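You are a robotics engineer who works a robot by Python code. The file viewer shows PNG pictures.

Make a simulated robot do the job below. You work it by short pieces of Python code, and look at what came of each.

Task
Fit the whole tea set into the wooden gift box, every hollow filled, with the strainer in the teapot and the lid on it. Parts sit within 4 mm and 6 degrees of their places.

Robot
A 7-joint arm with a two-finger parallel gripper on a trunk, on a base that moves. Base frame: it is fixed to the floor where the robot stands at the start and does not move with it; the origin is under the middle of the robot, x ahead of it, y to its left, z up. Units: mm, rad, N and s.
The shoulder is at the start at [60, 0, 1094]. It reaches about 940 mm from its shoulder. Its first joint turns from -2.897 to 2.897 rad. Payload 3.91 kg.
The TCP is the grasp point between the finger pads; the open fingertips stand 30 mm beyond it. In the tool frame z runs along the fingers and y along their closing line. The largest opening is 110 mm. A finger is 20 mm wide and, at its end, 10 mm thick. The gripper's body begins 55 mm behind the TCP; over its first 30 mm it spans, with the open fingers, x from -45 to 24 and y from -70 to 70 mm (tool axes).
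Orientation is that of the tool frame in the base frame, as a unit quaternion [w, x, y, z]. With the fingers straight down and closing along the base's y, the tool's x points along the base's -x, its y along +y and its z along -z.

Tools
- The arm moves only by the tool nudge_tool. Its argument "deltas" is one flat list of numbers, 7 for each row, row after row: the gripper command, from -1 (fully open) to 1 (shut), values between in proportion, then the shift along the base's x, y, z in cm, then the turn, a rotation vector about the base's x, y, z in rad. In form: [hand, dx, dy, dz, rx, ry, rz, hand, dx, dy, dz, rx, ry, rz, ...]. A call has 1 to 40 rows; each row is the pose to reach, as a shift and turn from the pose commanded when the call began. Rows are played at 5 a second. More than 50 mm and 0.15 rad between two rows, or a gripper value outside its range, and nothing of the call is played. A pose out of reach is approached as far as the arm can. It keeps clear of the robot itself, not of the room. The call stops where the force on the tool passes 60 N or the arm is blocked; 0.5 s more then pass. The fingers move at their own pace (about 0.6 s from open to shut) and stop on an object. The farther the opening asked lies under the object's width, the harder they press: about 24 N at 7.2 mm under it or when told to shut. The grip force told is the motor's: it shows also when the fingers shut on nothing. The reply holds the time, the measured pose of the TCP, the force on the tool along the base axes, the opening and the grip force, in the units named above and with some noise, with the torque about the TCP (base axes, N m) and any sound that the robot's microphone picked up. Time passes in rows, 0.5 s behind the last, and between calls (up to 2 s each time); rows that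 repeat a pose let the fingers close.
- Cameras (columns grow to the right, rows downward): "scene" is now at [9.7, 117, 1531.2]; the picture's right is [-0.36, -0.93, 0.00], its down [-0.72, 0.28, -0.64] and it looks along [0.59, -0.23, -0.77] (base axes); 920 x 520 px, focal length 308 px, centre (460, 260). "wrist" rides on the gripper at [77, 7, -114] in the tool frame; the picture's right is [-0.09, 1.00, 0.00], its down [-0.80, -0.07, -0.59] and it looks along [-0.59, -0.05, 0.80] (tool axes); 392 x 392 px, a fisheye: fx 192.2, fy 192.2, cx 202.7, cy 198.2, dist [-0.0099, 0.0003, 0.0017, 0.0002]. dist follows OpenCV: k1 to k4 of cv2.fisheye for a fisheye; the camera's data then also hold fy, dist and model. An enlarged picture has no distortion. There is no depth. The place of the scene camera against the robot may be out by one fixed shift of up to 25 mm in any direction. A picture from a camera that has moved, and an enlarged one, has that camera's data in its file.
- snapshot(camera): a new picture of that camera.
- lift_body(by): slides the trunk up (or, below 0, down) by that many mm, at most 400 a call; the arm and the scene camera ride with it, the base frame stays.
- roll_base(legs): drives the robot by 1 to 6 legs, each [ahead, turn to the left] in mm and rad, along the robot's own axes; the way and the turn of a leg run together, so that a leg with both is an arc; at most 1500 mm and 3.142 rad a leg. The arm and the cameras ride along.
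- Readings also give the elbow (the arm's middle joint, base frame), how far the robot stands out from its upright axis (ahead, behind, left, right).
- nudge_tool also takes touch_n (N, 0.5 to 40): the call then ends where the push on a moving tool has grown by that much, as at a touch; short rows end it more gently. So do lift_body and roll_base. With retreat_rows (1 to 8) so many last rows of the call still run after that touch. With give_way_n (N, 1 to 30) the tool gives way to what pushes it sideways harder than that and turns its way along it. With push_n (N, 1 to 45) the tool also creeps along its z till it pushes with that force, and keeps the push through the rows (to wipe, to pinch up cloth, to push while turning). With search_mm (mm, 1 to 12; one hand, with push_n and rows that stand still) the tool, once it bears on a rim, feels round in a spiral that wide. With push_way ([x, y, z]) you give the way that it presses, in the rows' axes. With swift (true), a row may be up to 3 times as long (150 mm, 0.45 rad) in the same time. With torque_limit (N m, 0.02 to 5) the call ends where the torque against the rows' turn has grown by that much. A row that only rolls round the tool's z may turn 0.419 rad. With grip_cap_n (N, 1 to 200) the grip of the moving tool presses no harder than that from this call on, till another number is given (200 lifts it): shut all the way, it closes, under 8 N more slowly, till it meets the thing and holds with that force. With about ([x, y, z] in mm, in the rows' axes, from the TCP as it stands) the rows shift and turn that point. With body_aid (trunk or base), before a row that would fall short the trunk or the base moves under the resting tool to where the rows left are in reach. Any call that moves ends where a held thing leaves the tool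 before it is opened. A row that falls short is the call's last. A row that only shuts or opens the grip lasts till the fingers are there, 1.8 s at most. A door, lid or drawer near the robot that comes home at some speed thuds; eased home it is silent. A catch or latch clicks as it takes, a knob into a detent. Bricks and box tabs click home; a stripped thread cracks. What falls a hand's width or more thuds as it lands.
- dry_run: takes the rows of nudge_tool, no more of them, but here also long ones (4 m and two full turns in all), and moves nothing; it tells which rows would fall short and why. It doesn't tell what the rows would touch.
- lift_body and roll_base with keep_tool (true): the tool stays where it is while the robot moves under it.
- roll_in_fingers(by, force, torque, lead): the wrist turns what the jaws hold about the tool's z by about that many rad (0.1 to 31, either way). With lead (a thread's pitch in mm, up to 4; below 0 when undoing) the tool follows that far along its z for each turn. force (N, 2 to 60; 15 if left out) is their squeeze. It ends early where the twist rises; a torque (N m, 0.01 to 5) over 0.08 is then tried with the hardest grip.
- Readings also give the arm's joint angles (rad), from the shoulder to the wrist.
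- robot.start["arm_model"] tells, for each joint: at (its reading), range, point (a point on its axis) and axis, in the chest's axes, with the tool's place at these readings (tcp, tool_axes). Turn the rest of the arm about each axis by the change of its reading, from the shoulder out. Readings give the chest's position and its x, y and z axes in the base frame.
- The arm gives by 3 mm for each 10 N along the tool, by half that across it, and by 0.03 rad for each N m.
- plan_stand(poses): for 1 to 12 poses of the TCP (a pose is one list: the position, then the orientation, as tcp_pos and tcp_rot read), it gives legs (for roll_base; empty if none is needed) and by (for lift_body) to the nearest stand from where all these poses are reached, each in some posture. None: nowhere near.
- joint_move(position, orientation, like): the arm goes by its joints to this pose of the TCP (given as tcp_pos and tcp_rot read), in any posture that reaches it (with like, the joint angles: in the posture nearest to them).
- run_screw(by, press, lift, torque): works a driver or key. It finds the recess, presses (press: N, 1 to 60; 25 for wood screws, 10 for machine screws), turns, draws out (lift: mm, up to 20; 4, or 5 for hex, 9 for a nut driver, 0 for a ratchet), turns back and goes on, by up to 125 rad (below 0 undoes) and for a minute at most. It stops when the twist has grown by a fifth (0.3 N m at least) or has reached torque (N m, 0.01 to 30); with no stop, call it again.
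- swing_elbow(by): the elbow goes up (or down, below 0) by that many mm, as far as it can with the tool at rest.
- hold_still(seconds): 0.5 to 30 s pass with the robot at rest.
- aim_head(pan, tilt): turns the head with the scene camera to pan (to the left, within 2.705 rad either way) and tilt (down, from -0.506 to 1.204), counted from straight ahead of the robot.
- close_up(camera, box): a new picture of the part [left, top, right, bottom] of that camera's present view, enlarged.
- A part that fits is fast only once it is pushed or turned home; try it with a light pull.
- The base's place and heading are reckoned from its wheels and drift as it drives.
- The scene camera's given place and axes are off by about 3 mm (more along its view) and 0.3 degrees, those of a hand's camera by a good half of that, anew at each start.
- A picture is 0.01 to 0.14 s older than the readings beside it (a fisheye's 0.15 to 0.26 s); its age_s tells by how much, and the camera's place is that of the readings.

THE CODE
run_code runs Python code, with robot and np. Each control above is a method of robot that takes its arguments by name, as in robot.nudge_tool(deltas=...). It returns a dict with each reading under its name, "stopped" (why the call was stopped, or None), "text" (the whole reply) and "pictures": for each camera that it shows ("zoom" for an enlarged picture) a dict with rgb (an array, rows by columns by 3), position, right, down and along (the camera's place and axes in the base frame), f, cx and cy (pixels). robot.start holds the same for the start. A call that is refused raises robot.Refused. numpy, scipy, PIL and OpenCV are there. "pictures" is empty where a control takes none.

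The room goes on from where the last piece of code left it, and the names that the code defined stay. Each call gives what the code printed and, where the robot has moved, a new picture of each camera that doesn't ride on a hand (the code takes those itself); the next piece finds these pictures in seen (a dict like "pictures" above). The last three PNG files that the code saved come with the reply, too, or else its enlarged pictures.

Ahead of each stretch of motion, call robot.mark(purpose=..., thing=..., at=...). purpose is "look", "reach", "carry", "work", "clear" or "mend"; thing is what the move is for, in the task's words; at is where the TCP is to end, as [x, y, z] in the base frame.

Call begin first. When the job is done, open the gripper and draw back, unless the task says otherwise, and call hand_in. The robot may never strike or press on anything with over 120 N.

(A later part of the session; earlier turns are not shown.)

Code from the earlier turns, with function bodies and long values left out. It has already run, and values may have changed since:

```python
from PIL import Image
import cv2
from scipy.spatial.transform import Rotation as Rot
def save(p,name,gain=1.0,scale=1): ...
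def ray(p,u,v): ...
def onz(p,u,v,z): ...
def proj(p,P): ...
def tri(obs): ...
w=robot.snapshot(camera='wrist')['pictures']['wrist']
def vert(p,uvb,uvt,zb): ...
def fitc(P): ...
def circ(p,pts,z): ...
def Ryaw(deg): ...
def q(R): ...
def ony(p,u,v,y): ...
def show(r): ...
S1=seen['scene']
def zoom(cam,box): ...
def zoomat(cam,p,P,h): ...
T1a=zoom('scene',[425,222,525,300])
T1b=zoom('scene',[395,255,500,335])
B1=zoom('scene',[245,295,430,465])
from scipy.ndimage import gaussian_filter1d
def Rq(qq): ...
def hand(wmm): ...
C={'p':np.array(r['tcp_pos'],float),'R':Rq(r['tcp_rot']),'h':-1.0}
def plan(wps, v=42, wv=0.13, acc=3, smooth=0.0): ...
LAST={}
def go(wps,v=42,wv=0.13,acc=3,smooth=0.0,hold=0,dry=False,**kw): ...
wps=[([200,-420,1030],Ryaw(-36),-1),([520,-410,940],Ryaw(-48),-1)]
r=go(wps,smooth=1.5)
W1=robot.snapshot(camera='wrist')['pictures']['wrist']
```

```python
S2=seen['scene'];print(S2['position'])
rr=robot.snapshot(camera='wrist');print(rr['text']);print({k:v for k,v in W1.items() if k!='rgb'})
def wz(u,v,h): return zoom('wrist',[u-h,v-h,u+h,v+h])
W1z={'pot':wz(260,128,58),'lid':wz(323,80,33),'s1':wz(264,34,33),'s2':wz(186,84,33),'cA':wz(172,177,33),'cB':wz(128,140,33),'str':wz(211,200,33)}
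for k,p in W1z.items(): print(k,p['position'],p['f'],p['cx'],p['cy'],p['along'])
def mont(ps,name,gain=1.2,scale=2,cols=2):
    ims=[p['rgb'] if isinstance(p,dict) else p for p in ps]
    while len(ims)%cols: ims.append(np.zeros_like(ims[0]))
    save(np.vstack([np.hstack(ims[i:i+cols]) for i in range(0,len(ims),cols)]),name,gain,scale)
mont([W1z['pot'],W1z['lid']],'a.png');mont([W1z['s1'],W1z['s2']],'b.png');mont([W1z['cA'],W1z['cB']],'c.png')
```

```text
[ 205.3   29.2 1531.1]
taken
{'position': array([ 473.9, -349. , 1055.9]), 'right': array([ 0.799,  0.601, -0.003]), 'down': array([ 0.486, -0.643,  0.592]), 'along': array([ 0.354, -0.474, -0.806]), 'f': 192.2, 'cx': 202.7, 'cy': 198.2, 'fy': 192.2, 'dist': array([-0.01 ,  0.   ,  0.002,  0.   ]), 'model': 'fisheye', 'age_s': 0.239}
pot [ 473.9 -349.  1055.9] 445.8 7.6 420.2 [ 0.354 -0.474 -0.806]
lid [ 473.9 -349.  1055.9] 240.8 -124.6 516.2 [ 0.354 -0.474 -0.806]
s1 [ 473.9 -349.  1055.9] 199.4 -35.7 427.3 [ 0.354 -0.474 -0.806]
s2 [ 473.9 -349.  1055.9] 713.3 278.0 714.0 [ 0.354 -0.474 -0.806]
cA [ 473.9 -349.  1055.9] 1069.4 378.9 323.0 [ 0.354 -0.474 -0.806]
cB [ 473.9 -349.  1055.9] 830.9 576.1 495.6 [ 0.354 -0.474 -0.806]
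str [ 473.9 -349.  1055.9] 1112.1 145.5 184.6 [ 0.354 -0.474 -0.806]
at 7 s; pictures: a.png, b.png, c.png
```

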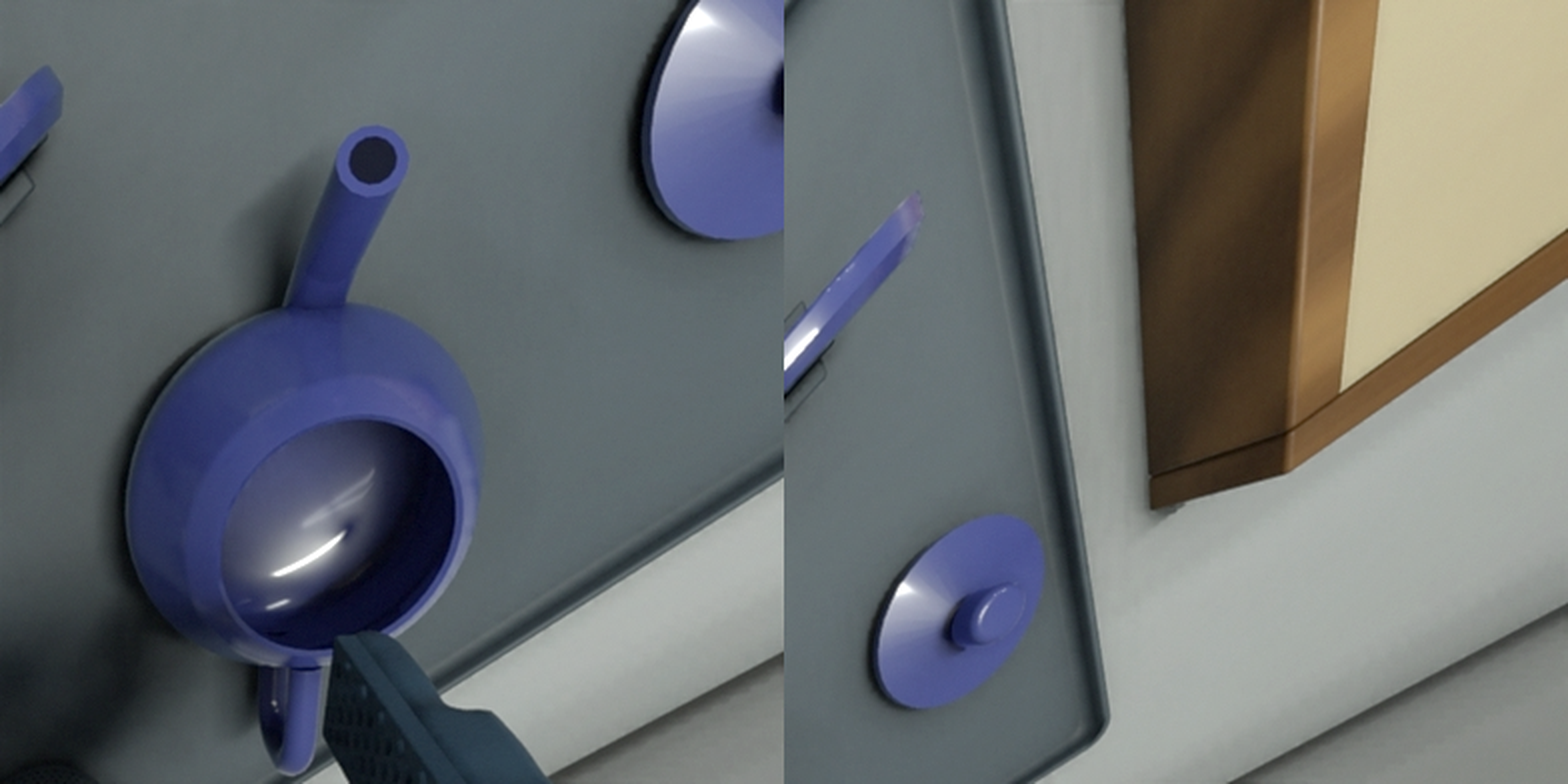

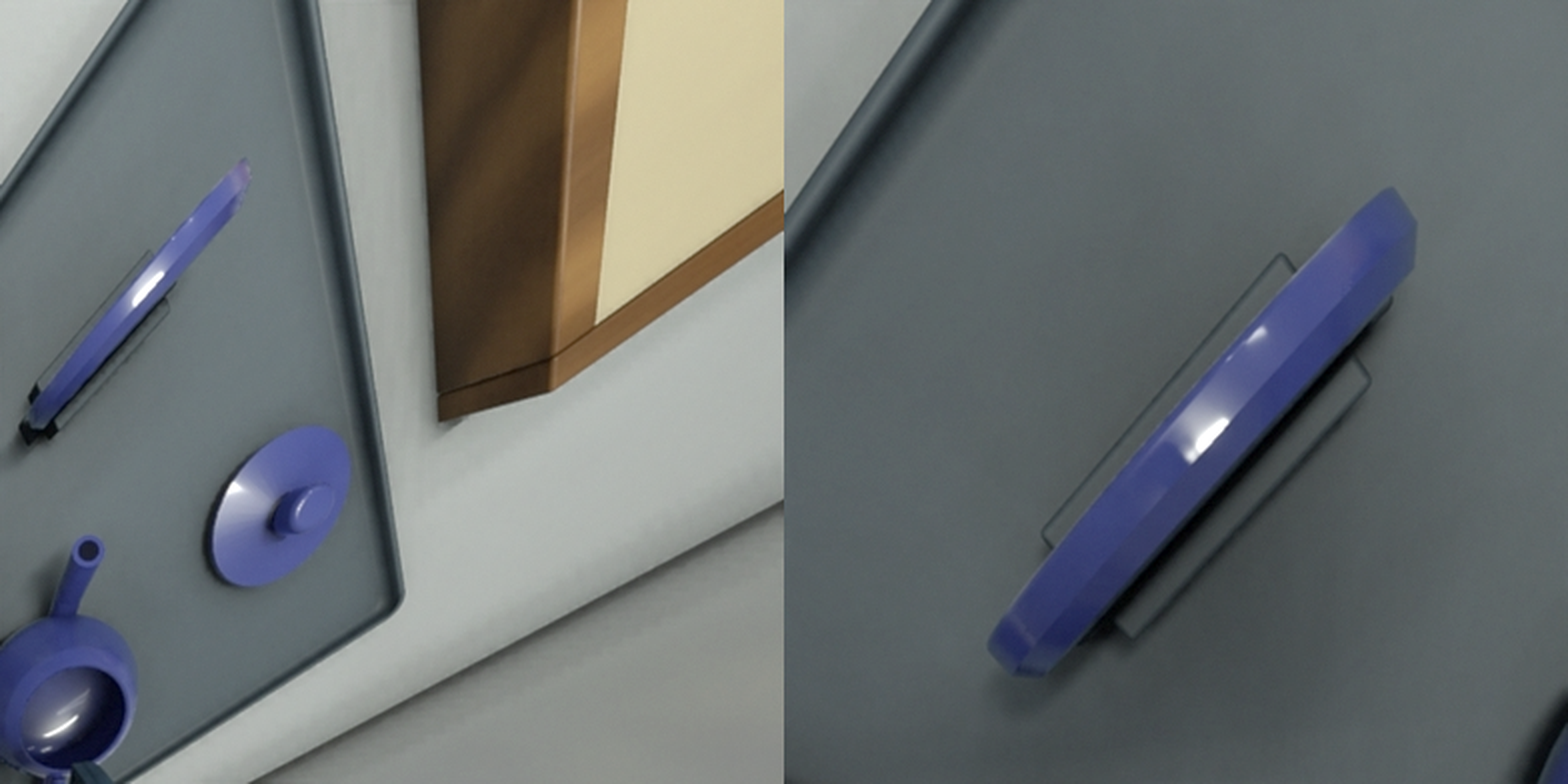

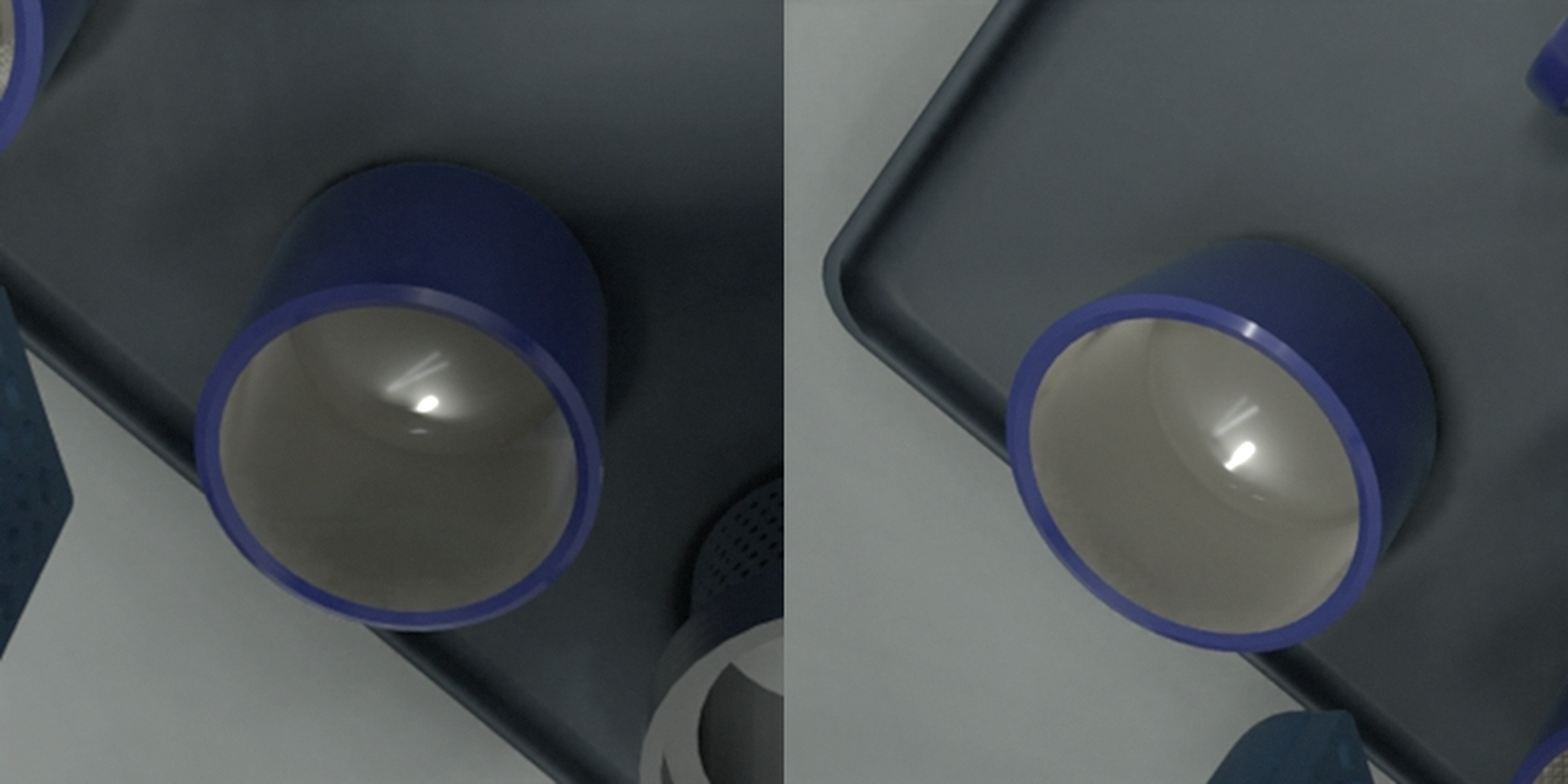

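```python
def tool(r=None):
    r=r or LAST['r'];return np.array(r['tcp_pos'],float),Rq(r['tcp_rot'])
def draw(p,curves,name=None,gain=1.5,scale=2,col=(255,0,0)):
    im=np.clip(255*(p['rgb']/255.0*gain)**0.8,0,255).astype(np.uint8)
    im=cv2.resize(im,None,fx=scale,fy=scale,interpolation=cv2.INTER_CUBIC)
    for c in curves:
        uv=(proj(p,np.array(c)))*scale
        for u,v in uv:
            if abs(u)<1e4 and abs(v)<1e4: cv2.circle(im,(int(round((u-0.5)*16)),int(round((v-0.5)*16))),16,col,-1,cv2.LINE_AA,4)
    if name: Image.fromarray(im).save(name)
    return im
t,R=tool()
tips=[t+R.apply([x,y,30]) for x in (-10,0,10) for y in (-55,55,-65,65)]
G1=zoom('scene',[445,200,515,260]);draw(G1,[tips],'a.png',2.5,1.5)
Fa=wz(132,180,25);Fb=wz(278,170,25)
Image.fromarray(np.hstack([draw(Fa,[tips],gain=2),draw(Fb,[tips],gain=2)])).save('b.png')
r1=LAST['r']
```

```text
at 7 s; pictures: a.png, b.png
```

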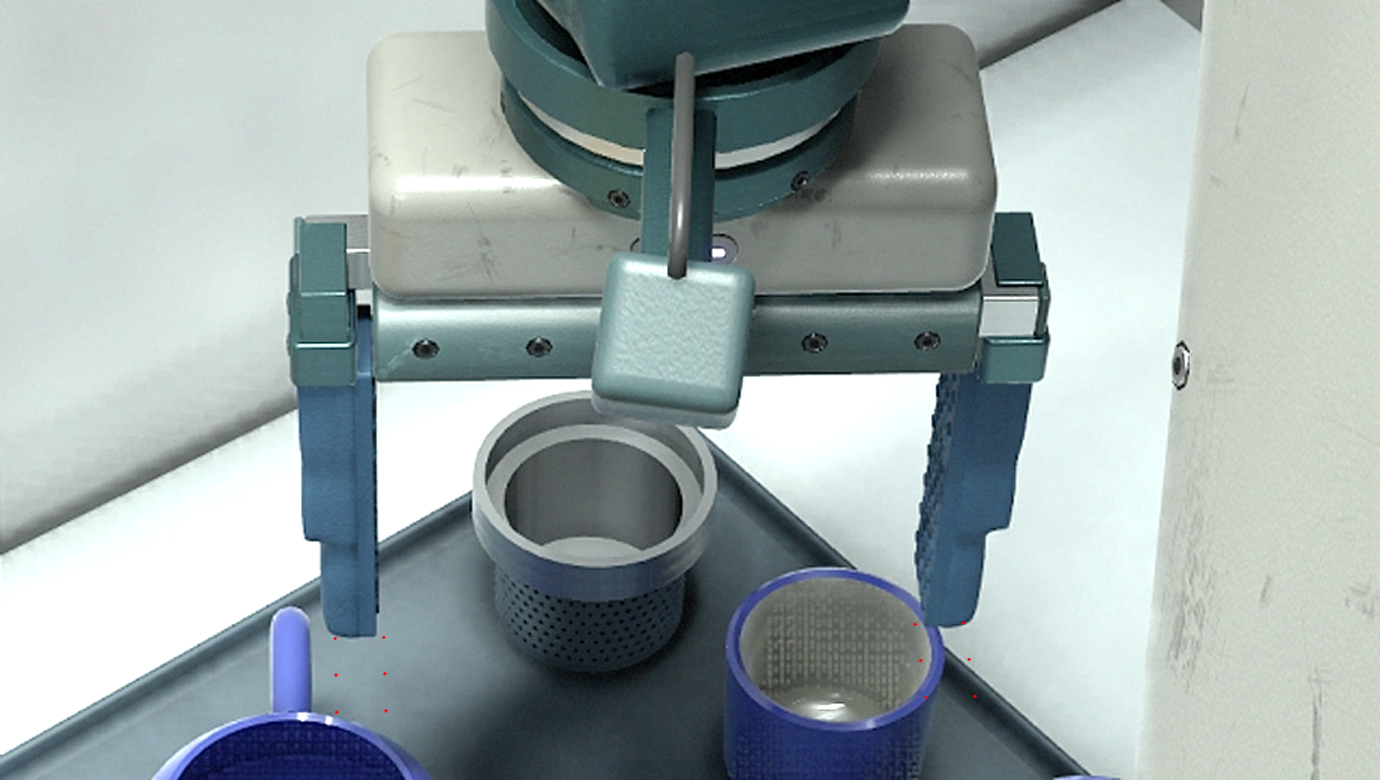

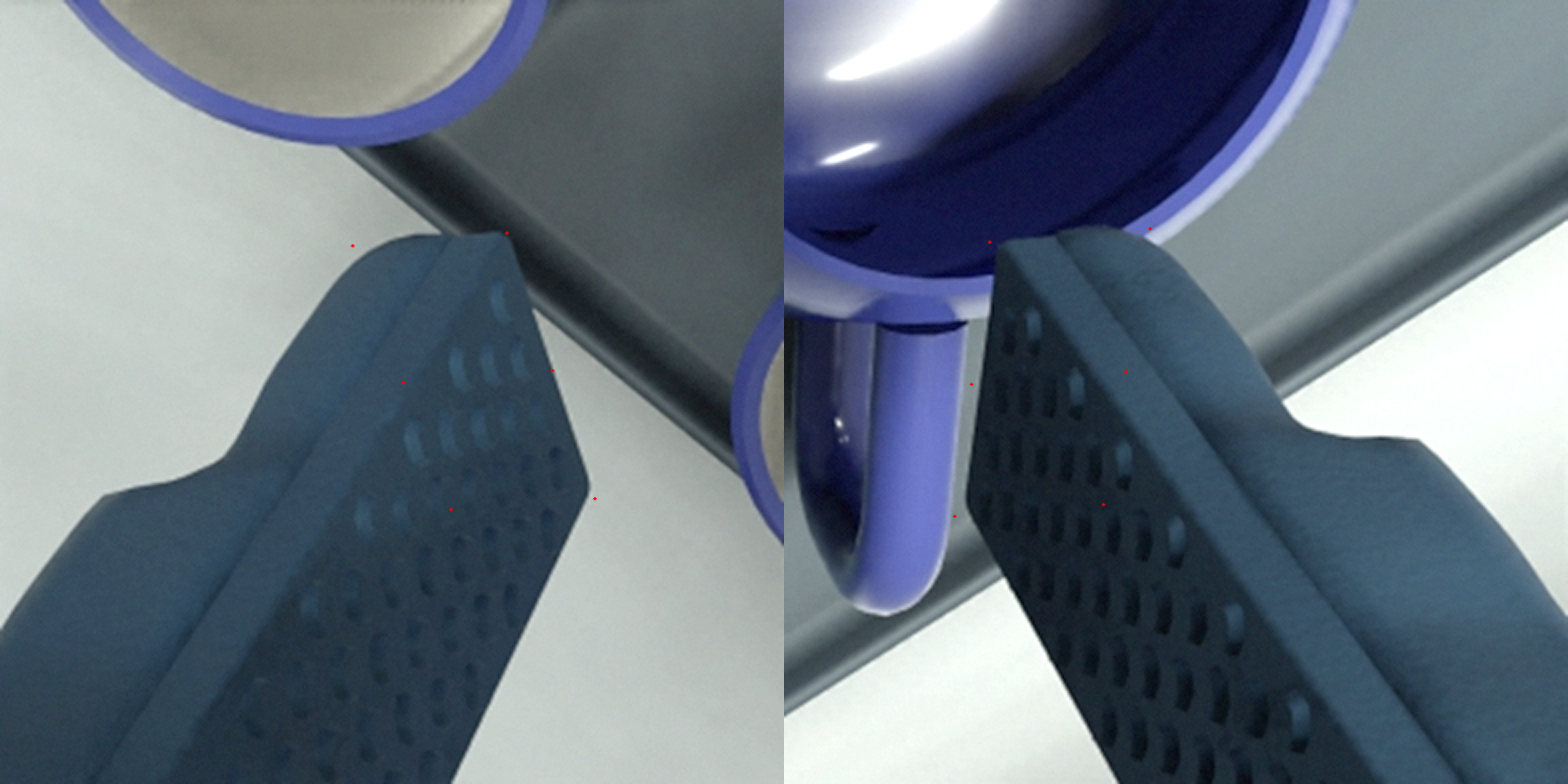

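```python
from scipy.ndimage import map_coordinates, gaussian_filter
from scipy.optimize import least_squares
def ring(c,z,r,a0=0,a1=360,n=72):
    a=np.radians(np.linspace(a0,a1,n,endpoint=False));return np.c_[c[0]+r*np.cos(a),c[1]+r*np.sin(a),np.full(n,float(z))]
def snap(p,uv,nrm,wd=3,thr=3):
    im=gaussian_filter(p['rgb'].astype(float),(0.7,0.7,0));H,W=im.shape[:2];s=np.arange(-wd,wd+.01,0.2);out=[]
    for (u,v),n in zip(uv,nrm):
        if not(wd+1<u<W-wd-1 and wd+1<v<H-wd-1): continue
        f=lambda d:np.stack([map_coordinates(im[...,k],[v-0.5+(s+d)*n[1],u-0.5+(s+d)*n[0]],order=1) for k in range(3)],1)
        g=np.linalg.norm(f(0.6)-f(-0.6),axis=1);g=gaussian_filter1d(g,2);i=g.argmax()
        if g[i]>thr and 0<i<len(s)-1: out.append((u+s[i]*n[0],v+s[i]*n[1]))
    return np.array(out)
def edgecirc(p,pts,z,wd=3,init=None,a0=0,a1=360):
    c,r=init if init else circ(p,pts,z)[:2]
    for it in range(3):
        uv=proj(p,ring(c,z,r,a0,a1));tg=proj(p,ring(c,z,r,a0+1,a1+1))-proj(p,ring(c,z,r,a0-1,a1-1));n=np.c_[tg[:,1],-tg[:,0]];n/=np.linalg.norm(n,axis=1)[:,None]
        e=snap(p,uv,n,wd if it==0 else min(wd,2.5));P=np.array([onz(p,u,v,z) for u,v in e]);k=np.ones(len(P),bool)
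        for j in range(5):
            c,r,sd=fitc(P[k]);d=np.abs(np.linalg.norm(P[:,:2]-c,axis=1)-r);k=d<max(2.0*sd,0.12)
    return e[k],c,r,sd
h2=lambda L,off=0:[((u-off)/2,v/2) for u,v in L]
E={}
E['pot','W1']=(W1z['pot'],edgecirc(W1z['pot'],h2([(220,565),(255,475),(355,420),(430,445),(456,505),(425,590),(310,650),(245,625)]),790))
E['pot','S']=(T1a,edgecirc(T1a,[(225,272),(245,236),(290,223),(335,238),(353,272),(335,308),(290,322),(245,308)],790))
E['cA','W1']=(W1z['cA'],edgecirc(W1z['cA'],h2([(219,440),(270,340),(385,306),(520,355),(577,465),(530,568),(410,612),(275,555)]),780))
E['cB','W1']=(W1z['cB'],edgecirc(W1z['cB'],h2([(1029,430),(1070,343),(1160,318),(1290,380),(1360,520),(1325,608),(1240,635),(1100,565)],784),780))
E['cA','S']=(T1a,edgecirc(T1a,[(518,185),(535,158),(565,150),(600,160),(618,188),(600,218),(570,224),(533,212)],780))
E['cB','S']=(T1a,edgecirc(T1a,[(651,295),(667,266),(698,257),(738,270),(755,300),(738,331),(705,339),(667,325)],780))
for k,v in E.items(): print(k,len(v[1][0]),v[1][1:])
def shifted(p,d,rv=(0,0,0)):
    o=dict(p);o['position']=np.array(p['position'])+d;Rr=Rot.from_rotvec(rv)
    for k in('right','down','along'):o[k]=Rr.apply(np.array(p[k],float))
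    return o
t1,R1=tool(r1)
def res(x):
    d=x[:3];rv=x[3:6];o=list(rv/0.004*0.3)
    for (u,v),yy in (((376/1.5,635/1.5),55),((926/1.5,627/1.5),-55)):
        oo,dd=ray(shifted(G1,d,rv),u,v);X=t1+R1.apply([10,yy,30])-oo;o+=list(X-dd*(X@dd))
    for i,k in enumerate(('pot','cA','cB')):
        cx,cy,z,r_=x[6+4*i:10+4*i]
        for cam in('W1','S'):
            p,e=E[k,cam];p=shifted(p,d,rv) if cam=='S' else p
            c,rr_,sd=circ(p,e[0],z);o+=[3*(c[0]-cx),3*(c[1]-cy),3*(rr_-r_)]
    return np.array(o)
s=least_squares(res,[0,0,0,0,0,0,616,-403,790,29,560,-540,780,24,500,-540,780,24]);print(s.x[:6],s.x[6:].reshape(-1,4),s.fun)
DS,RS=s.x[:3],s.x[3:6]
sc=lambda p:shifted(p,DS,RS)
print('spout',tri([(W1z['pot'],373/2,160/2),(sc(T1a),290,417)]))
print('box far right top',tri([(W1z['lid'],(1287-784)/2,474/2),(sc(B1),598,18)]))
```

```text
('pot', 'W1') 52 (array([ 600.833, -360.604]), np.float64(33.991382092105816), np.float64(0.06945380142738262))
('pot', 'S') 58 (array([ 618.907, -405.36 ]), np.float64(29.476214803204904), np.float64(0.09177318114375291))
('cA', 'W1') 67 (array([ 531.645, -517.171]), np.float64(26.83459818327648), np.float64(0.037559877296012026))
('cB', 'W1') 71 (array([ 431.899, -501.903]), np.float64(26.87208599451169), np.float64(0.033135579179333206))
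('cA', 'S') 60 (array([ 556.334, -539.606]), np.float64(23.95798759237922), np.float64(0.051172462936736766))
('cB', 'S') 64 (array([ 467.289, -525.372]), np.float64(23.941909589859822), np.float64(0.058528621863764084))
[ -7.149   3.712 -18.704  -0.004  -0.001   0.005] [[ 572.357 -358.024  849.491   26.429]
 [ 520.612 -485.057  832.718   21.755]
 [ 439.837 -473.028  831.989   21.807]] [-0.314 -0.104  0.374 -0.683  0.028 -0.425  0.119  0.166 -0.077  0.259  0.064 -0.147 -0.259 -0.064  0.147 -0.001  0.059 -0.143  0.001 -0.059  0.143 -0.069
 -0.188  0.006  0.069  0.188 -0.006]
spout (array([ 524.743, -305.808,  844.805]), [0.0, 0.0])
box far right top (array([ 632.743, -162.993,  825.396]), [0.8, 0.8])
at 7 s; pictures: none, as the robot has not moved
```

```python
print('box bottom',tri([(W1z['lid'],(1150-784)/2,510/2),(W1z['s1'],439/2,422/2)]) if 0 else '')
o,d=ray(W1z['lid'],(1150-784)/2,510/2);Bc=np.array([632.7,-163.0]);tt=((Bc-o[:2])@d[:2])/(d[:2]@d[:2]);print('table',o+tt*d)
PC=np.array([572.36,-358.02]);PZ=849.5
P1=zoom('scene',[425,245,475,292])
# silhouette of pot by blue mask
def bluemask(p):
    im=gaussian_filter(p['rgb'].astype(float),(0.8,0.8,0));return (im[...,2]-im[...,1])/(im.sum(2)/3+8)
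def maxr(p,c,z,thr=0.22):
    m=bluemask(p)
    for r_ in np.arange(20,55,0.2):
        uv=proj(p,ring(c,z,r_,n=120));vals=map_coordinates(m,[uv[:,1]-.5,uv[:,0]-.5],order=1)
        if (vals<thr).sum()>3: return round(r_,1)
def hullr(p,c,z,poly):
    for r_ in np.arange(15,55,0.1):
        uv=proj(p,ring(c,z,r_,n=120))
        if min(cv2.pointPolygonTest(poly,(float(u-.5),float(v-.5)),True) for u,v in uv)<-0.5: return round(r_,1)
e0=edgecirc(Zb0,[(367,195),(400,152),(450,144),(520,162),(565,220),(540,265),(480,279),(410,258)],868.2)
print(e0[1:])
Zb0s=shifted(Zb0,np.r_[PC-e0[1],-18.7])
polys=[]
for p in (W1z['pot'],sc(T1a),Zb0s):
    m=(bluemask(p)>0.2).astype(np.uint8);m=cv2.morphologyEx(m,cv2.MORPH_CLOSE,np.ones((5,5)))
    cs,_=cv2.findContours(m,cv2.RETR_EXTERNAL,cv2.CHAIN_APPROX_NONE);u,v=proj(p,[*PC,PZ-30])[0]
    cc=max(cs,key=cv2.contourArea);polys.append(cc)
for z in range(782,851,4): print(z,[hullr(p,PC,z,pl) for p,pl in zip((W1z['pot'],sc(T1a),Zb0s),polys)])
print('shoulder',[(z,circ(W1z['pot'],h2([(185,530),(205,465),(260,400),(340,375),(200,600)]),z)) for z in (838,842,846)])
print('handle',tri([(W1z['pot'],293/2,760/2),(sc(T1a),289,175),(Zb0s,528,102)]))
draw(Zb0s,[ring(PC,PZ,26.4),ring(PC,842,34),ring(PC,810,44)],'a.png',2,1.5)
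draw(W1z['pot'],[ring(PC,PZ,26.4),ring(PC,842,34),ring(PC,810,44)],'b.png',2,3)
```

```text
box bottom 
table [ 632.795 -163.081  783.515]
(array([ 568.265, -363.561]), np.float64(26.297122462386945), np.float64(0.04685520844845572))
782 [np.float64(37.8), np.float64(30.4), np.float64(26.2)]
786 [np.float64(38.7), np.float64(33.3), np.float64(30.2)]
790 [np.float64(39.6), np.float64(35.7), np.float64(33.9)]
794 [np.float64(40.4), np.float64(38.6), np.float64(37.7)]
798 [np.float64(41.3), np.float64(40.0), np.float64(40.5)]
802 [np.float64(42.2), np.float64(41.3), np.float64(41.2)]
806 [np.float64(43.1), np.float64(42.8), np.float64(42.3)]
810 [np.float64(44.0), np.float64(43.9), np.float64(43.4)]
814 [np.float64(44.8), np.float64(44.5), np.float64(44.3)]
818 [np.float64(44.4), np.float64(44.5), np.float64(44.3)]
822 [np.float64(42.9), np.float64(43.2), np.float64(43.0)]
826 [np.float64(41.6), np.float64(41.3), np.float64(41.3)]
830 [np.float64(40.0), np.float64(39.3), np.float64(39.4)]
834 [np.float64(38.1), np.float64(37.5), np.float64(37.2)]
838 [np.float64(36.0), np.float64(35.9), np.float64(35.6)]
842 [np.float64(33.7), np.float64(33.7), np.float64(33.9)]
846 [np.float64(31.2), np.float64(31.1), np.float64(31.0)]
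850 [np.float64(28.7), np.float64(28.5), np.float64(28.2)]
shoulder [(838, (array([ 571.047, -357.723]), np.float64(32.319264515892534), np.float64(0.3040435583232487))), (842, (array([ 569.264, -357.563]), np.float64(31.72597833844992), np.float64(0.2984622171883691))), (846, (array([ 567.481, -357.403]), np.float64(31.13269216101309), np.float64(0.2928808760534788)))]
handle (array([ 617.659, -408.141,  834.113]), [0.3, 0.2, 0.3])
at 7 s; pictures: a.png, b.png
```

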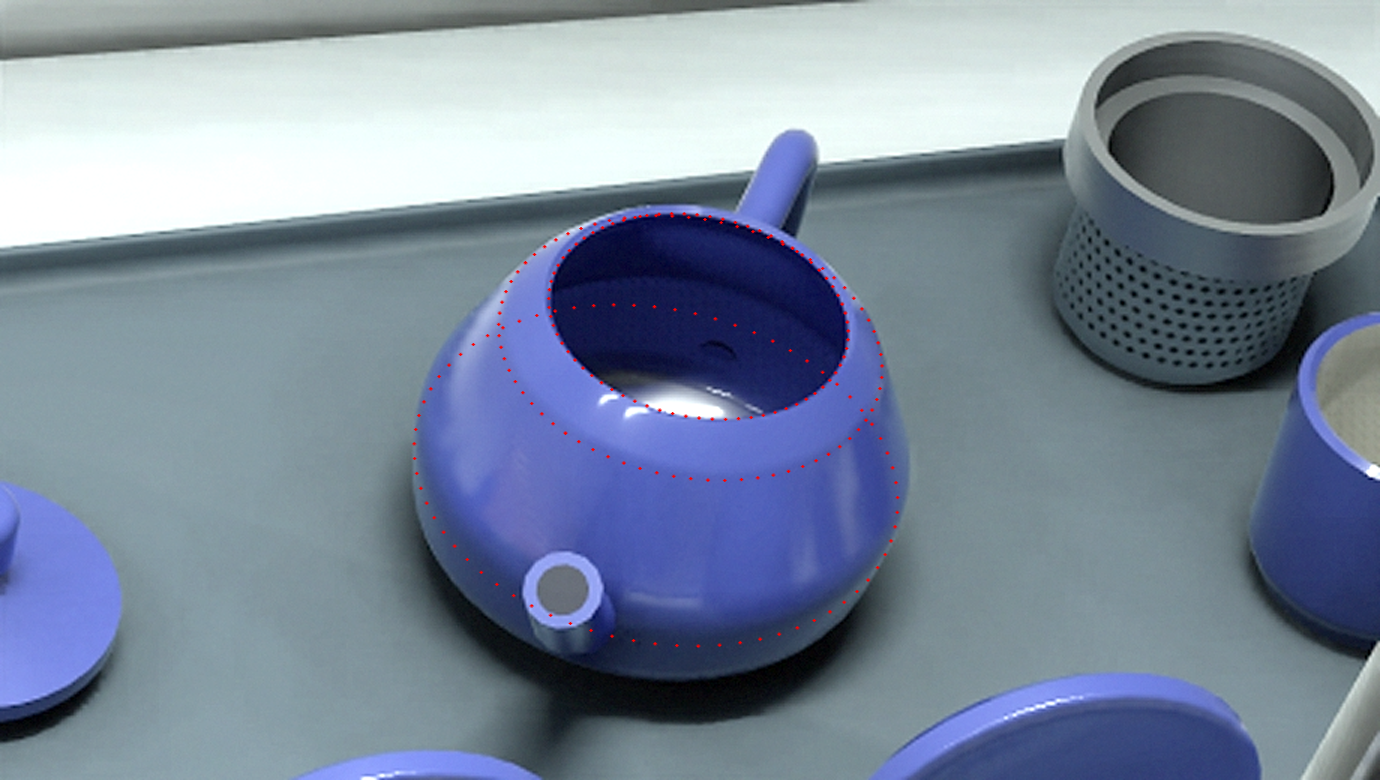

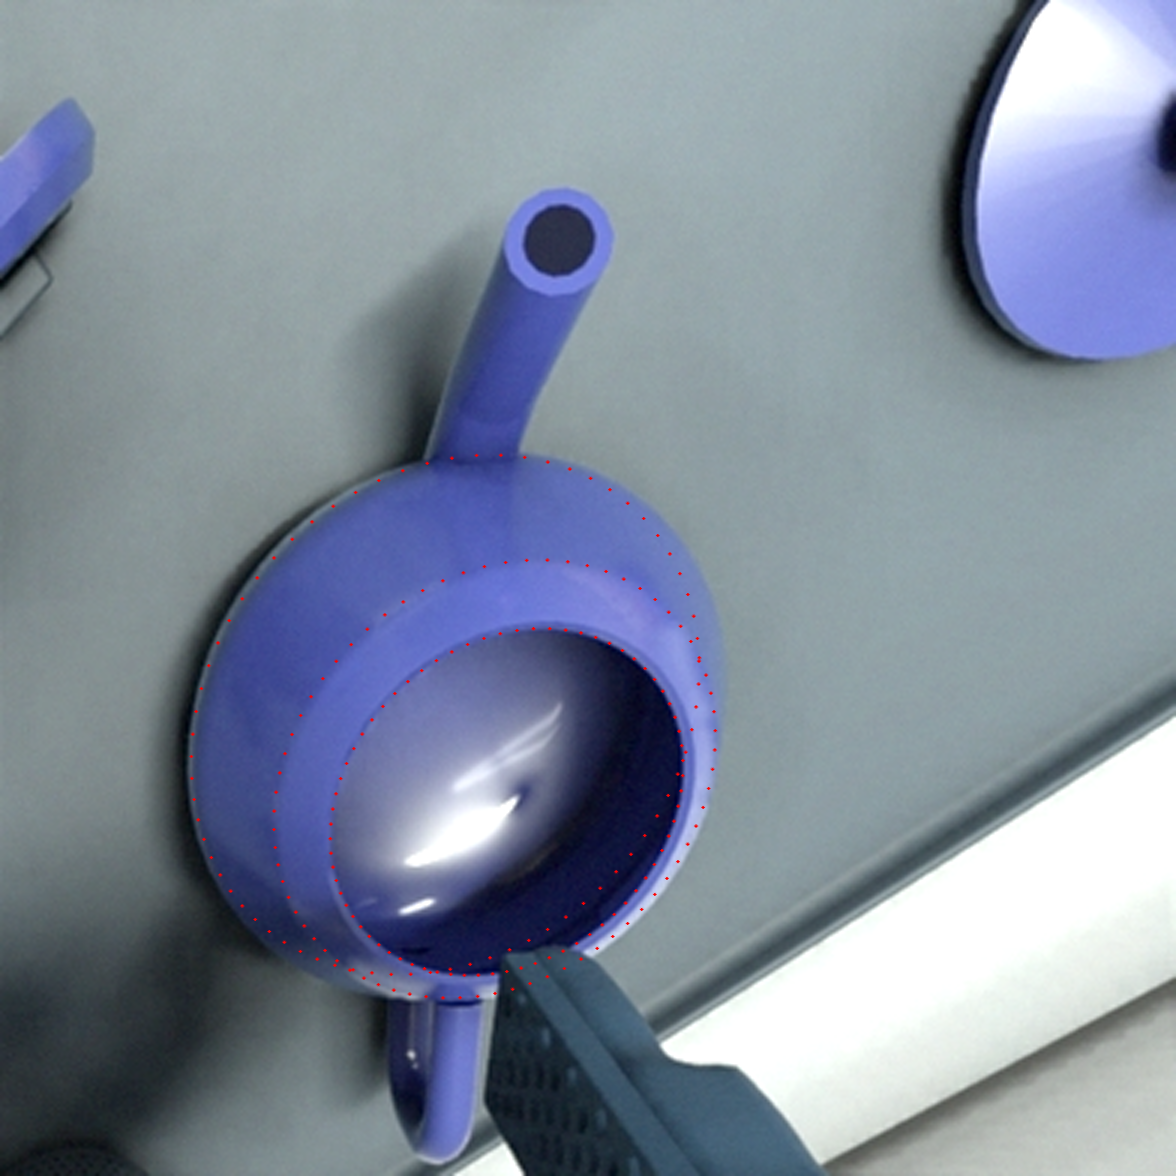

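```python
ZB=825.4
print('s2 ends',onz(W1z['s2'],(1010-784)/2,665/2,824),onz(W1z['s2'],(1405-784)/2,205/2,824))
print('s1 ends',onz(W1z['s1'],32/2,424/2,824),onz(W1z['s1'],247/2,160/2,824))
print('lid',tri([(W1z['lid'],(995-784)/2,612/2),(sc(T1b),221,247)]))
sB1=sc(B1)
print('slots',[onz(sB1,u,v,ZB)[:2] for u,v in [(318,397),(322,410),(432,323),(437,336),(482,291),(487,303),(583,227),(588,237)]])
print('notches',[onz(sB1,u,v,ZB)[:2] for u,v in [(265,297),(270,312),(459,179),(467,197)]])
Hp=edgecirc(sB1,[(314,250),(335,205),(390,177),(425,183),(445,220),(420,275),(365,303),(335,298)],ZB);print(Hp[1:])
H1=edgecirc(sB1,[(478,145),(490,121),(518,110),(545,133),(532,160),(503,171)],ZB);print(H1[1:])
H2=edgecirc(sB1,[(570,148),(582,123),(608,113),(636,138),(624,164),(597,175)],ZB);print(H2[1:])
for yy in(-72,-65,65,72):print(np.r_[PC,0]+Ryaw(-47.7).apply([0,yy,0]))
```

```text
s2 ends [ 455.052 -404.699  824.   ] [ 469.186 -330.583  824.   ]
s1 ends [ 479.661 -288.72   824.   ] [ 492.165 -207.083  824.   ]
lid (array([ 598.088, -230.478,  818.379]), [0.0, 0.0])
slots [array([545.817, 147.306]), array([536.857, 149.643]), array([528.43 ,  71.986]), array([518.675,  74.608]), array([520.016,  36.832]), array([510.681,  39.402]), array([501.527, -38.569]), array([493.065, -36.218])]
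notches [array([631.553, 138.139]), array([619.537, 140.92 ]), array([601.162,  -0.933]), array([584.832,   3.434])]
(array([607.354,  62.673]), np.float64(45.93415371150919), np.float64(0.17583024805128958))
(array([596.835, -46.364]), np.float64(25.406418151765006), np.float64(0.14684670454104398))
(array([540.532, -90.805]), np.float64(25.41600150594227), np.float64(0.15569203790476946))
[ 519.107 -406.477    0.   ]
[ 524.284 -401.766    0.   ]
[ 620.436 -314.274    0.   ]
[ 625.613 -309.563    0.   ]
at 7 s; pictures: none, as the robot has not moved
```

```python
robot.mark(purpose='reach',thing='teapot',at=[572.4,-358,843])
r=go([([572.4,-358,897],Ryaw(-47.7),hand(104))],v=35)
r2=r
W2=robot.snapshot(camera='wrist')['pictures']['wrist'];save(W2,'w.png',1.2,2)
t,R=tool();print(R.inv().apply(W2['position']-t),R.inv().apply(W2['along']),R.inv().apply(W2['right']))
print(R1.inv().apply(W1['position']-t1),R1.inv().apply(W1['along']),R1.inv().apply(W1['right']))
def wzat(W,P,h): u,v=proj(W,P)[0];return wz(u,v,h)
W2z={'pot':wzat(W2,[*PC,835],66),'cA':wzat(W2,[520.6,-485,825],33),'cB':wzat(W2,[440,-473,825],33),'lid':wzat(W2,[598,-230,805],25),'str':wzat(W2,[598,-490,825],33)}
mont([W2z['pot'],W2z['cA'],W2z['cB'],W2z['lid']],'a.png',1.3,1.8)
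```

```text
{'stopped': None, 'clock': 8.5, 'tcp_pos': [572.1, -360.6, 897.2], 'tcp_rot': [0.0, 0.405, 0.915, 0.0], 'contact_force': [0.1, 0.4, -0.2], 'ft_torque': [0.03, 0.01, 0.03], 'gripper_width': 103.1, 'gripper_force': 0.0, 'joint angles': [0.316, 0.627, 0.264, 1.997, -0.293, 0.555, 0.483]}
  > joints allow a turn about the tool's z of: [3.665, -4.189]
   err [-0.3 -2.6  0.2] [ 0.     0.    -0.051] 5 rows
[  78.174    6.297 -114.7  ] [-0.591 -0.052  0.805] [-0.089  0.996 -0.002]
[  76.874    6.916 -112.906] [-0.591 -0.053  0.805] [-0.09   0.996 -0.   ]
at 9 s; pictures: scene, w.png, a.png
```

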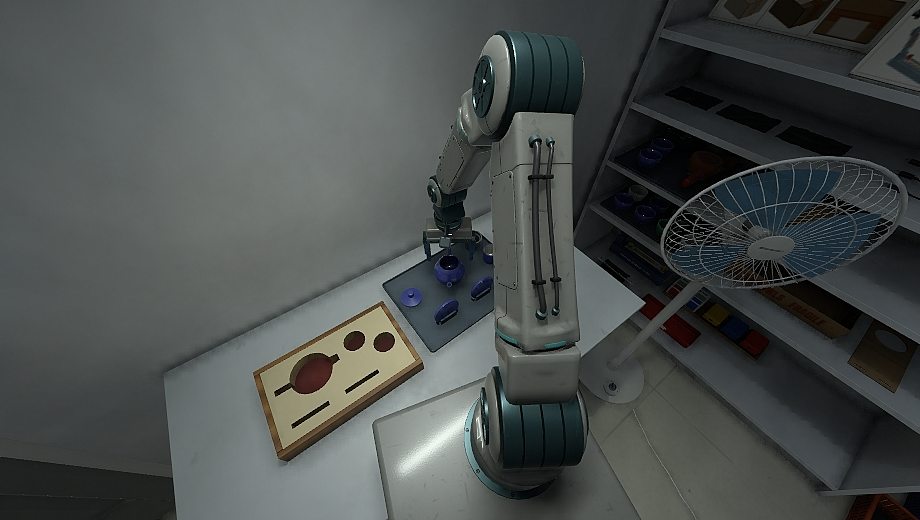

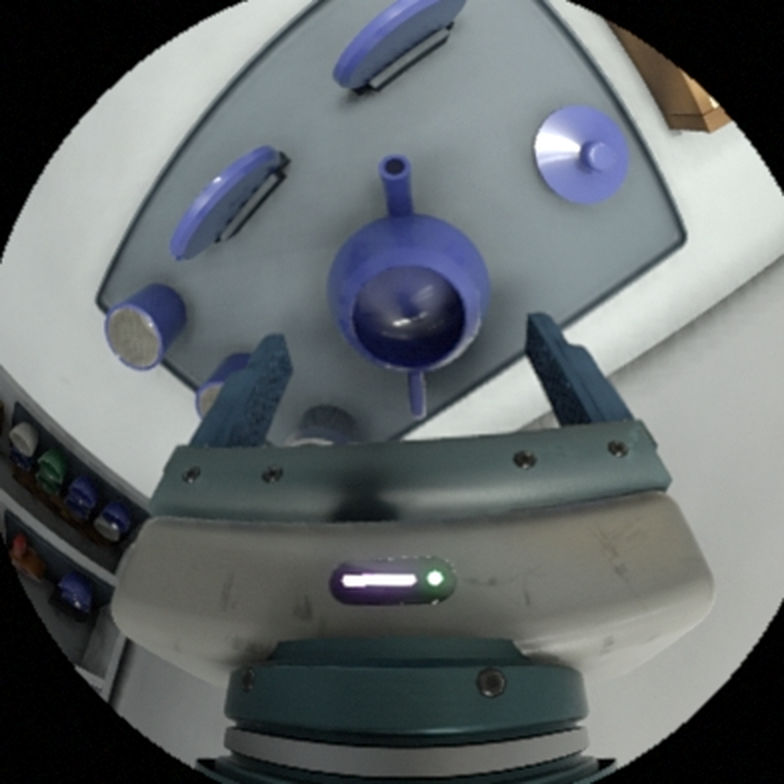

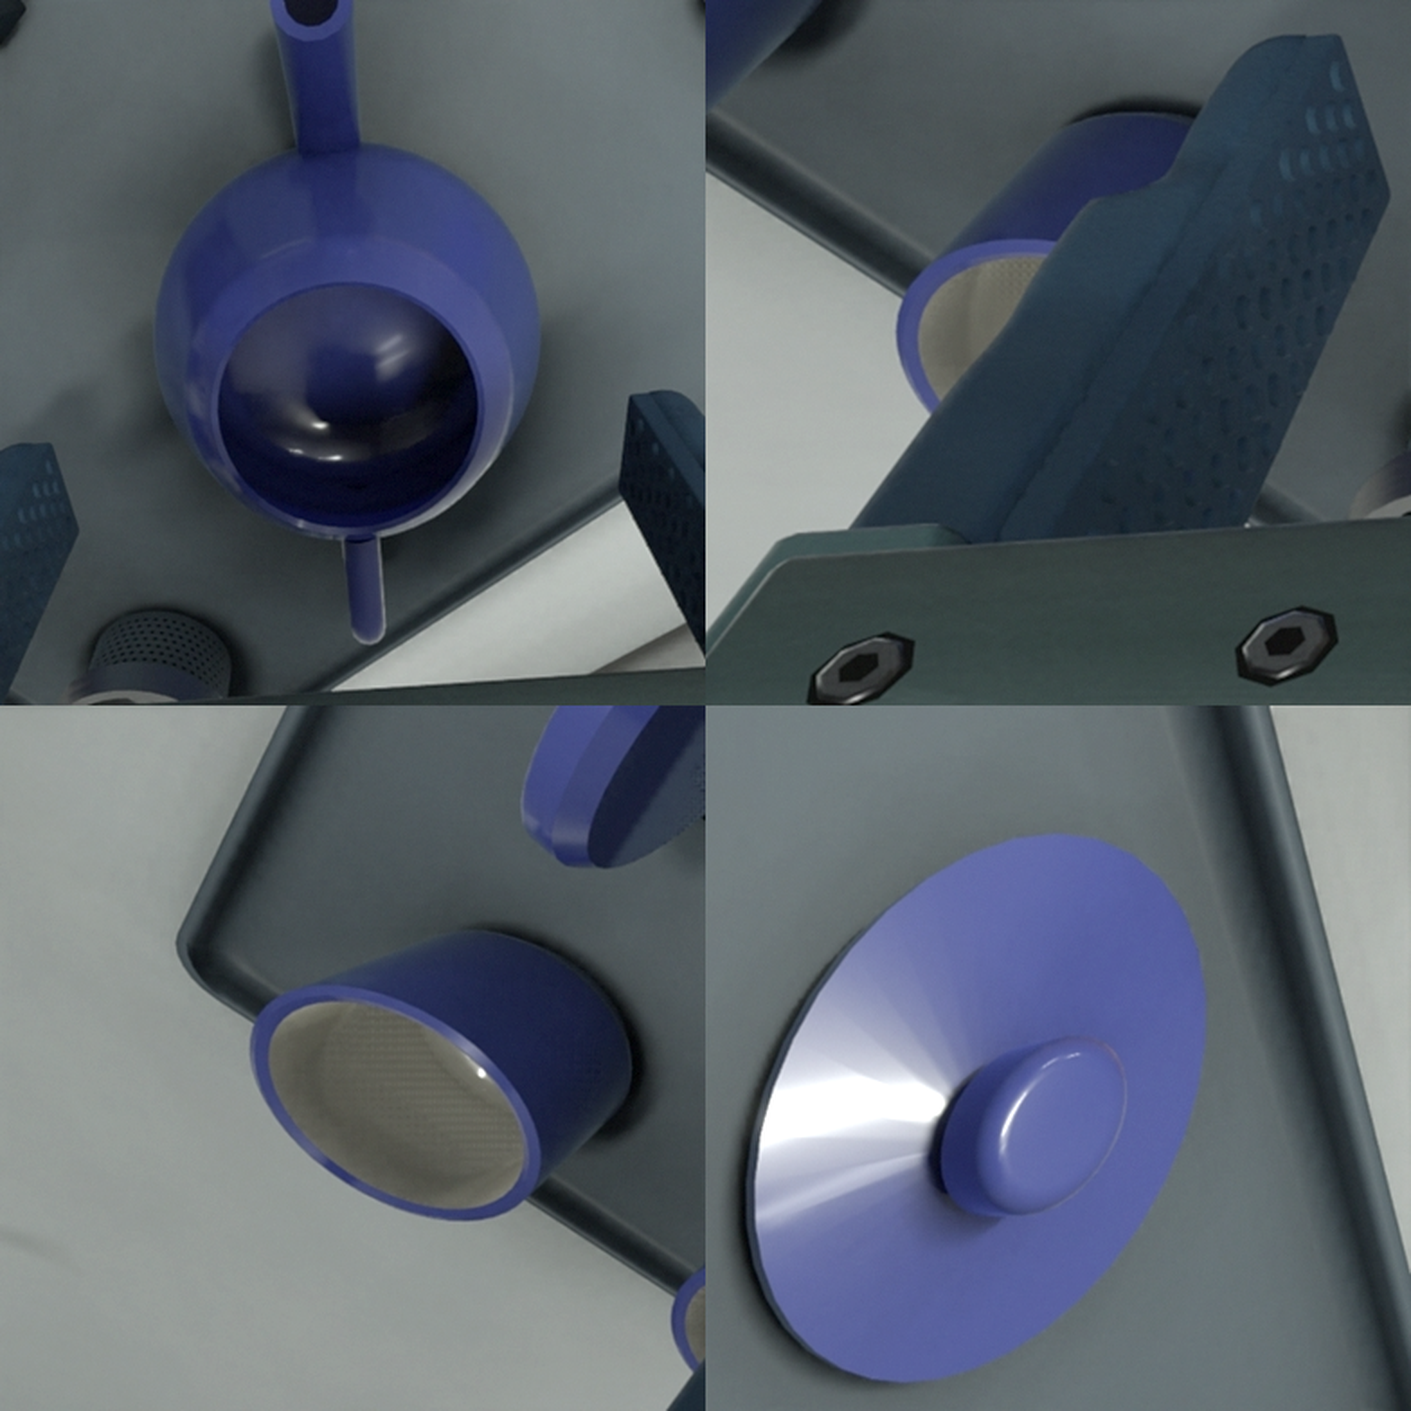

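```python
CAMT=np.array([77.1,6.7,-114.0])
MC=np.array([[-0.089,0.996,-0.001],[0,0,0],[-0.591,-0.0527,0.805]]);MC[2]/=np.linalg.norm(MC[2]);MC[0]-=MC[2]*(MC[0]@MC[2]);MC[0]/=np.linalg.norm(MC[0]);MC[1]=np.cross(MC[2],MC[0])
def toolW(W):
    M=np.array([W['right'],W['down'],W['along']],float);R=Rot.from_matrix(M.T@MC)
    return np.array(W['position'])-R.apply(CAMT),R
def yawof(R): f=R.apply([-1,0,0]);return np.degrees(np.arctan2(f[1],f[0]))
for W in (w,W1,W2): t,R=toolW(W);print(t,yawof(R),R.apply([0,0,1]))
E['pot','W2']=(W2z['pot'],edgecirc(W2z['pot'],None,849.5,wd=2.5,init=circ(W2z['pot'],[(u/1.8,v/1.8) for u,v in [(219,410),(255,322),(345,283),(440,315),(478,405),(440,492),(350,527),(258,495)]],849.5)[:2]))
E['cB','W2']=(W2z['cB'],edgecirc(W2z['cB'],[(u/1.8,(v-705.6)/1.8) for u,v in [(269,1058),(290,1015),(345,1001),(460,1060),(524,1155),(505,1195),(460,1207),(330,1150)]],832))
for k in (('pot','W2'),('cB','W2')):print(k,len(E[k][1][0]),E[k][1][1:])
for k in('pot','cB'):
    for z in {'pot':(847,849,851),'cB':(830,832,834)}[k]:
        print(k,z,[circ(E[k,c][0],E[k,c][1][0],z)[:2] for c in('W1','W2')])
W2z['sp']=wzat(W2,[524.7,-305.8,844.8],22);W2z['s2']=wzat(W2,[462,-368,824],40);W2z['s1']=wzat(W2,[488,-250,820],30)
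mont([W2z['sp'],W2z['s2'],W2z['s1'],W2z['str']],'a.png',1.3,1.8)
```

```text
[  -8.518 -301.606 1058.524] 0.09643453940505131 [ 0.001 -0.001 -1.   ]
[ 520.136 -410.772  941.743] -47.912123110865956 [-0.004 -0.001 -1.   ]
[ 571.233 -360.     897.922] -47.71652261226141 [ 0.001  0.    -1.   ]
('pot', 'W2') 72 (array([ 571.545, -357.563]), np.float64(26.517535511713838), np.float64(0.25939932236580326))
('cB', 'W2') 52 (array([ 439.91 , -472.026]), np.float64(21.66628051487478), np.float64(0.04911982309054579))
pot 847 [(array([ 573.632, -358.111]), np.float64(26.698421372331367)), (array([ 572.274, -358.472]), np.float64(26.925748804698358))]
pot 849 [(array([ 572.678, -358.024]), np.float64(26.44281178523847)), (array([ 571.691, -357.745]), np.float64(26.599178170315092))]
pot 851 [(array([ 571.723, -357.937]), np.float64(26.187202198129867)), (array([ 571.107, -357.018]), np.float64(26.272607535929765))]
cB 830 [(array([ 439.511, -474.193]), np.float64(22.002190018709996)), (array([ 438.963, -473.976]), np.float64(21.8988793462713))]
cB 832 [(array([ 439.815, -473.085]), np.float64(21.807394179678454)), (array([ 439.901, -472.046]), np.float64(21.65810002415714))]
cB 834 [(array([ 440.12 , -471.976]), np.float64(21.61259834064448)), (array([ 440.838, -470.117]), np.float64(21.41732070203546))]
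Traceback (most recent call last):
  File "code17", line 15, in <module>
    W2z['sp']=wzat(W2,[524.7,-305.8,844.8],22);W2z['s2']=wzat(W2,[462,-368,824],40);W2z['s1']=wzat(W2,[488,-250,820],30)
                                                                                              ~~~~^^^^^^^^^^^^^^^^^^^^^^
  File "code16", line 8, in wzat
    def wzat(W,P,h): u,v=proj(W,P)[0];return wz(u,v,h)
                                             ~~^^^^^^^
  File "code11", line 4, in wz
    def wz(u,v,h): return zoom('wrist',[u-h,v-h,u+h,v+h])
                          ~~~~^^^^^^^^^^^^^^^^^^^^^^^^^^^
  File "code9", line 3, in zoom
    def zoom(cam,box): return robot.close_up(camera=cam,box=[int(round(b)) for b in box])['pictures']['zoom']
                              ~~~~~~~~~~~~~~^^^^^^^^^^^^^^^^^^^^^^^^^^^^^^^^^^^^^^^^^^^^^
Refused: -11 is not a number from 0 to 392
at 9 s; pictures: 049_zoom.png, 050_zoom.png
```

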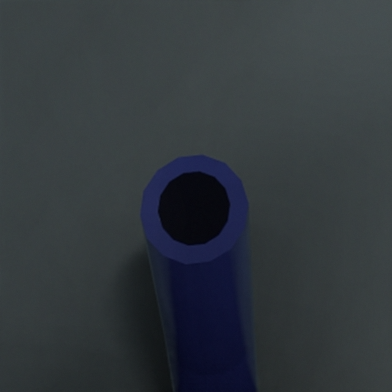

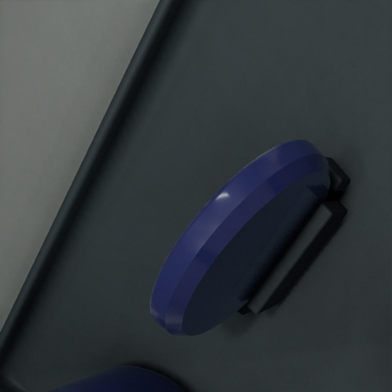

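```python
def wz(u,v,h):
    u=np.clip(u,h,392-h);v=np.clip(v,h,392-h);return zoom('wrist',[u-h,v-h,u+h,v+h])
W2z['s1']=wzat(W2,[488,-250,820],30)
SP,e_=tri([(W1z['pot'],373/2,160/2),(W2z['sp'],194.5,208.5)]);PC=np.array([571.8,-357.9]);d=SP[:2]-PC
print(SP,e_,np.degrees(np.arctan2(d[1],d[0]))-180, onz(W2z['sp'],194.5,208.5,844))
def sync(W=None):
    W=W or robot.snapshot(camera='wrist')['pictures']['wrist'];t,R=toolW(W);C['p']=t;return W
sync(W2)
robot.mark(purpose='reach',thing='teapot',at=[571.8,-357.9,842.5])
r=go([([571.8,-357.9,842.5],Ryaw(-47.7),hand(102))],v=18,acc=2)
W3=robot.snapshot(camera='wrist')['pictures']['wrist'];print(toolW(W3)[0])
W3z=wz(203,160,85)
draw(W3z,[ring(PC,848.5,26.5),ring(PC,815,44.5)],'a.png',1.5,2.5)
g=zoom('scene',[420,235,480,300]);save(g,'b.png',2)
```

```text
[ 524.579 -305.749  845.084] [0.2, 0.2] -47.84022962865478 [ 524.466 -305.684  844.   ]
{'stopped': None, 'clock': 10.1, 'tcp_pos': [572.2, -356.4, 841.0], 'tcp_rot': [0.0, 0.404, 0.915, 0.0], 'contact_force': [0.3, 0.7, -0.4], 'ft_torque': [0.03, 0.02, -0.01], 'gripper_width': 103.1, 'gripper_force': 0.1, 'joint angles': [0.264, 0.747, 0.202, 1.993, -0.328, 0.433, 0.518]}
  > joints allow a turn about the tool's z of: [3.665, -4.189]
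   err [ 0.4  1.5 -1.5] [0.    0.    0.054] 6 rows
[ 570.744 -355.518  841.441]
at 10 s; pictures: scene, a.png, b.png
```

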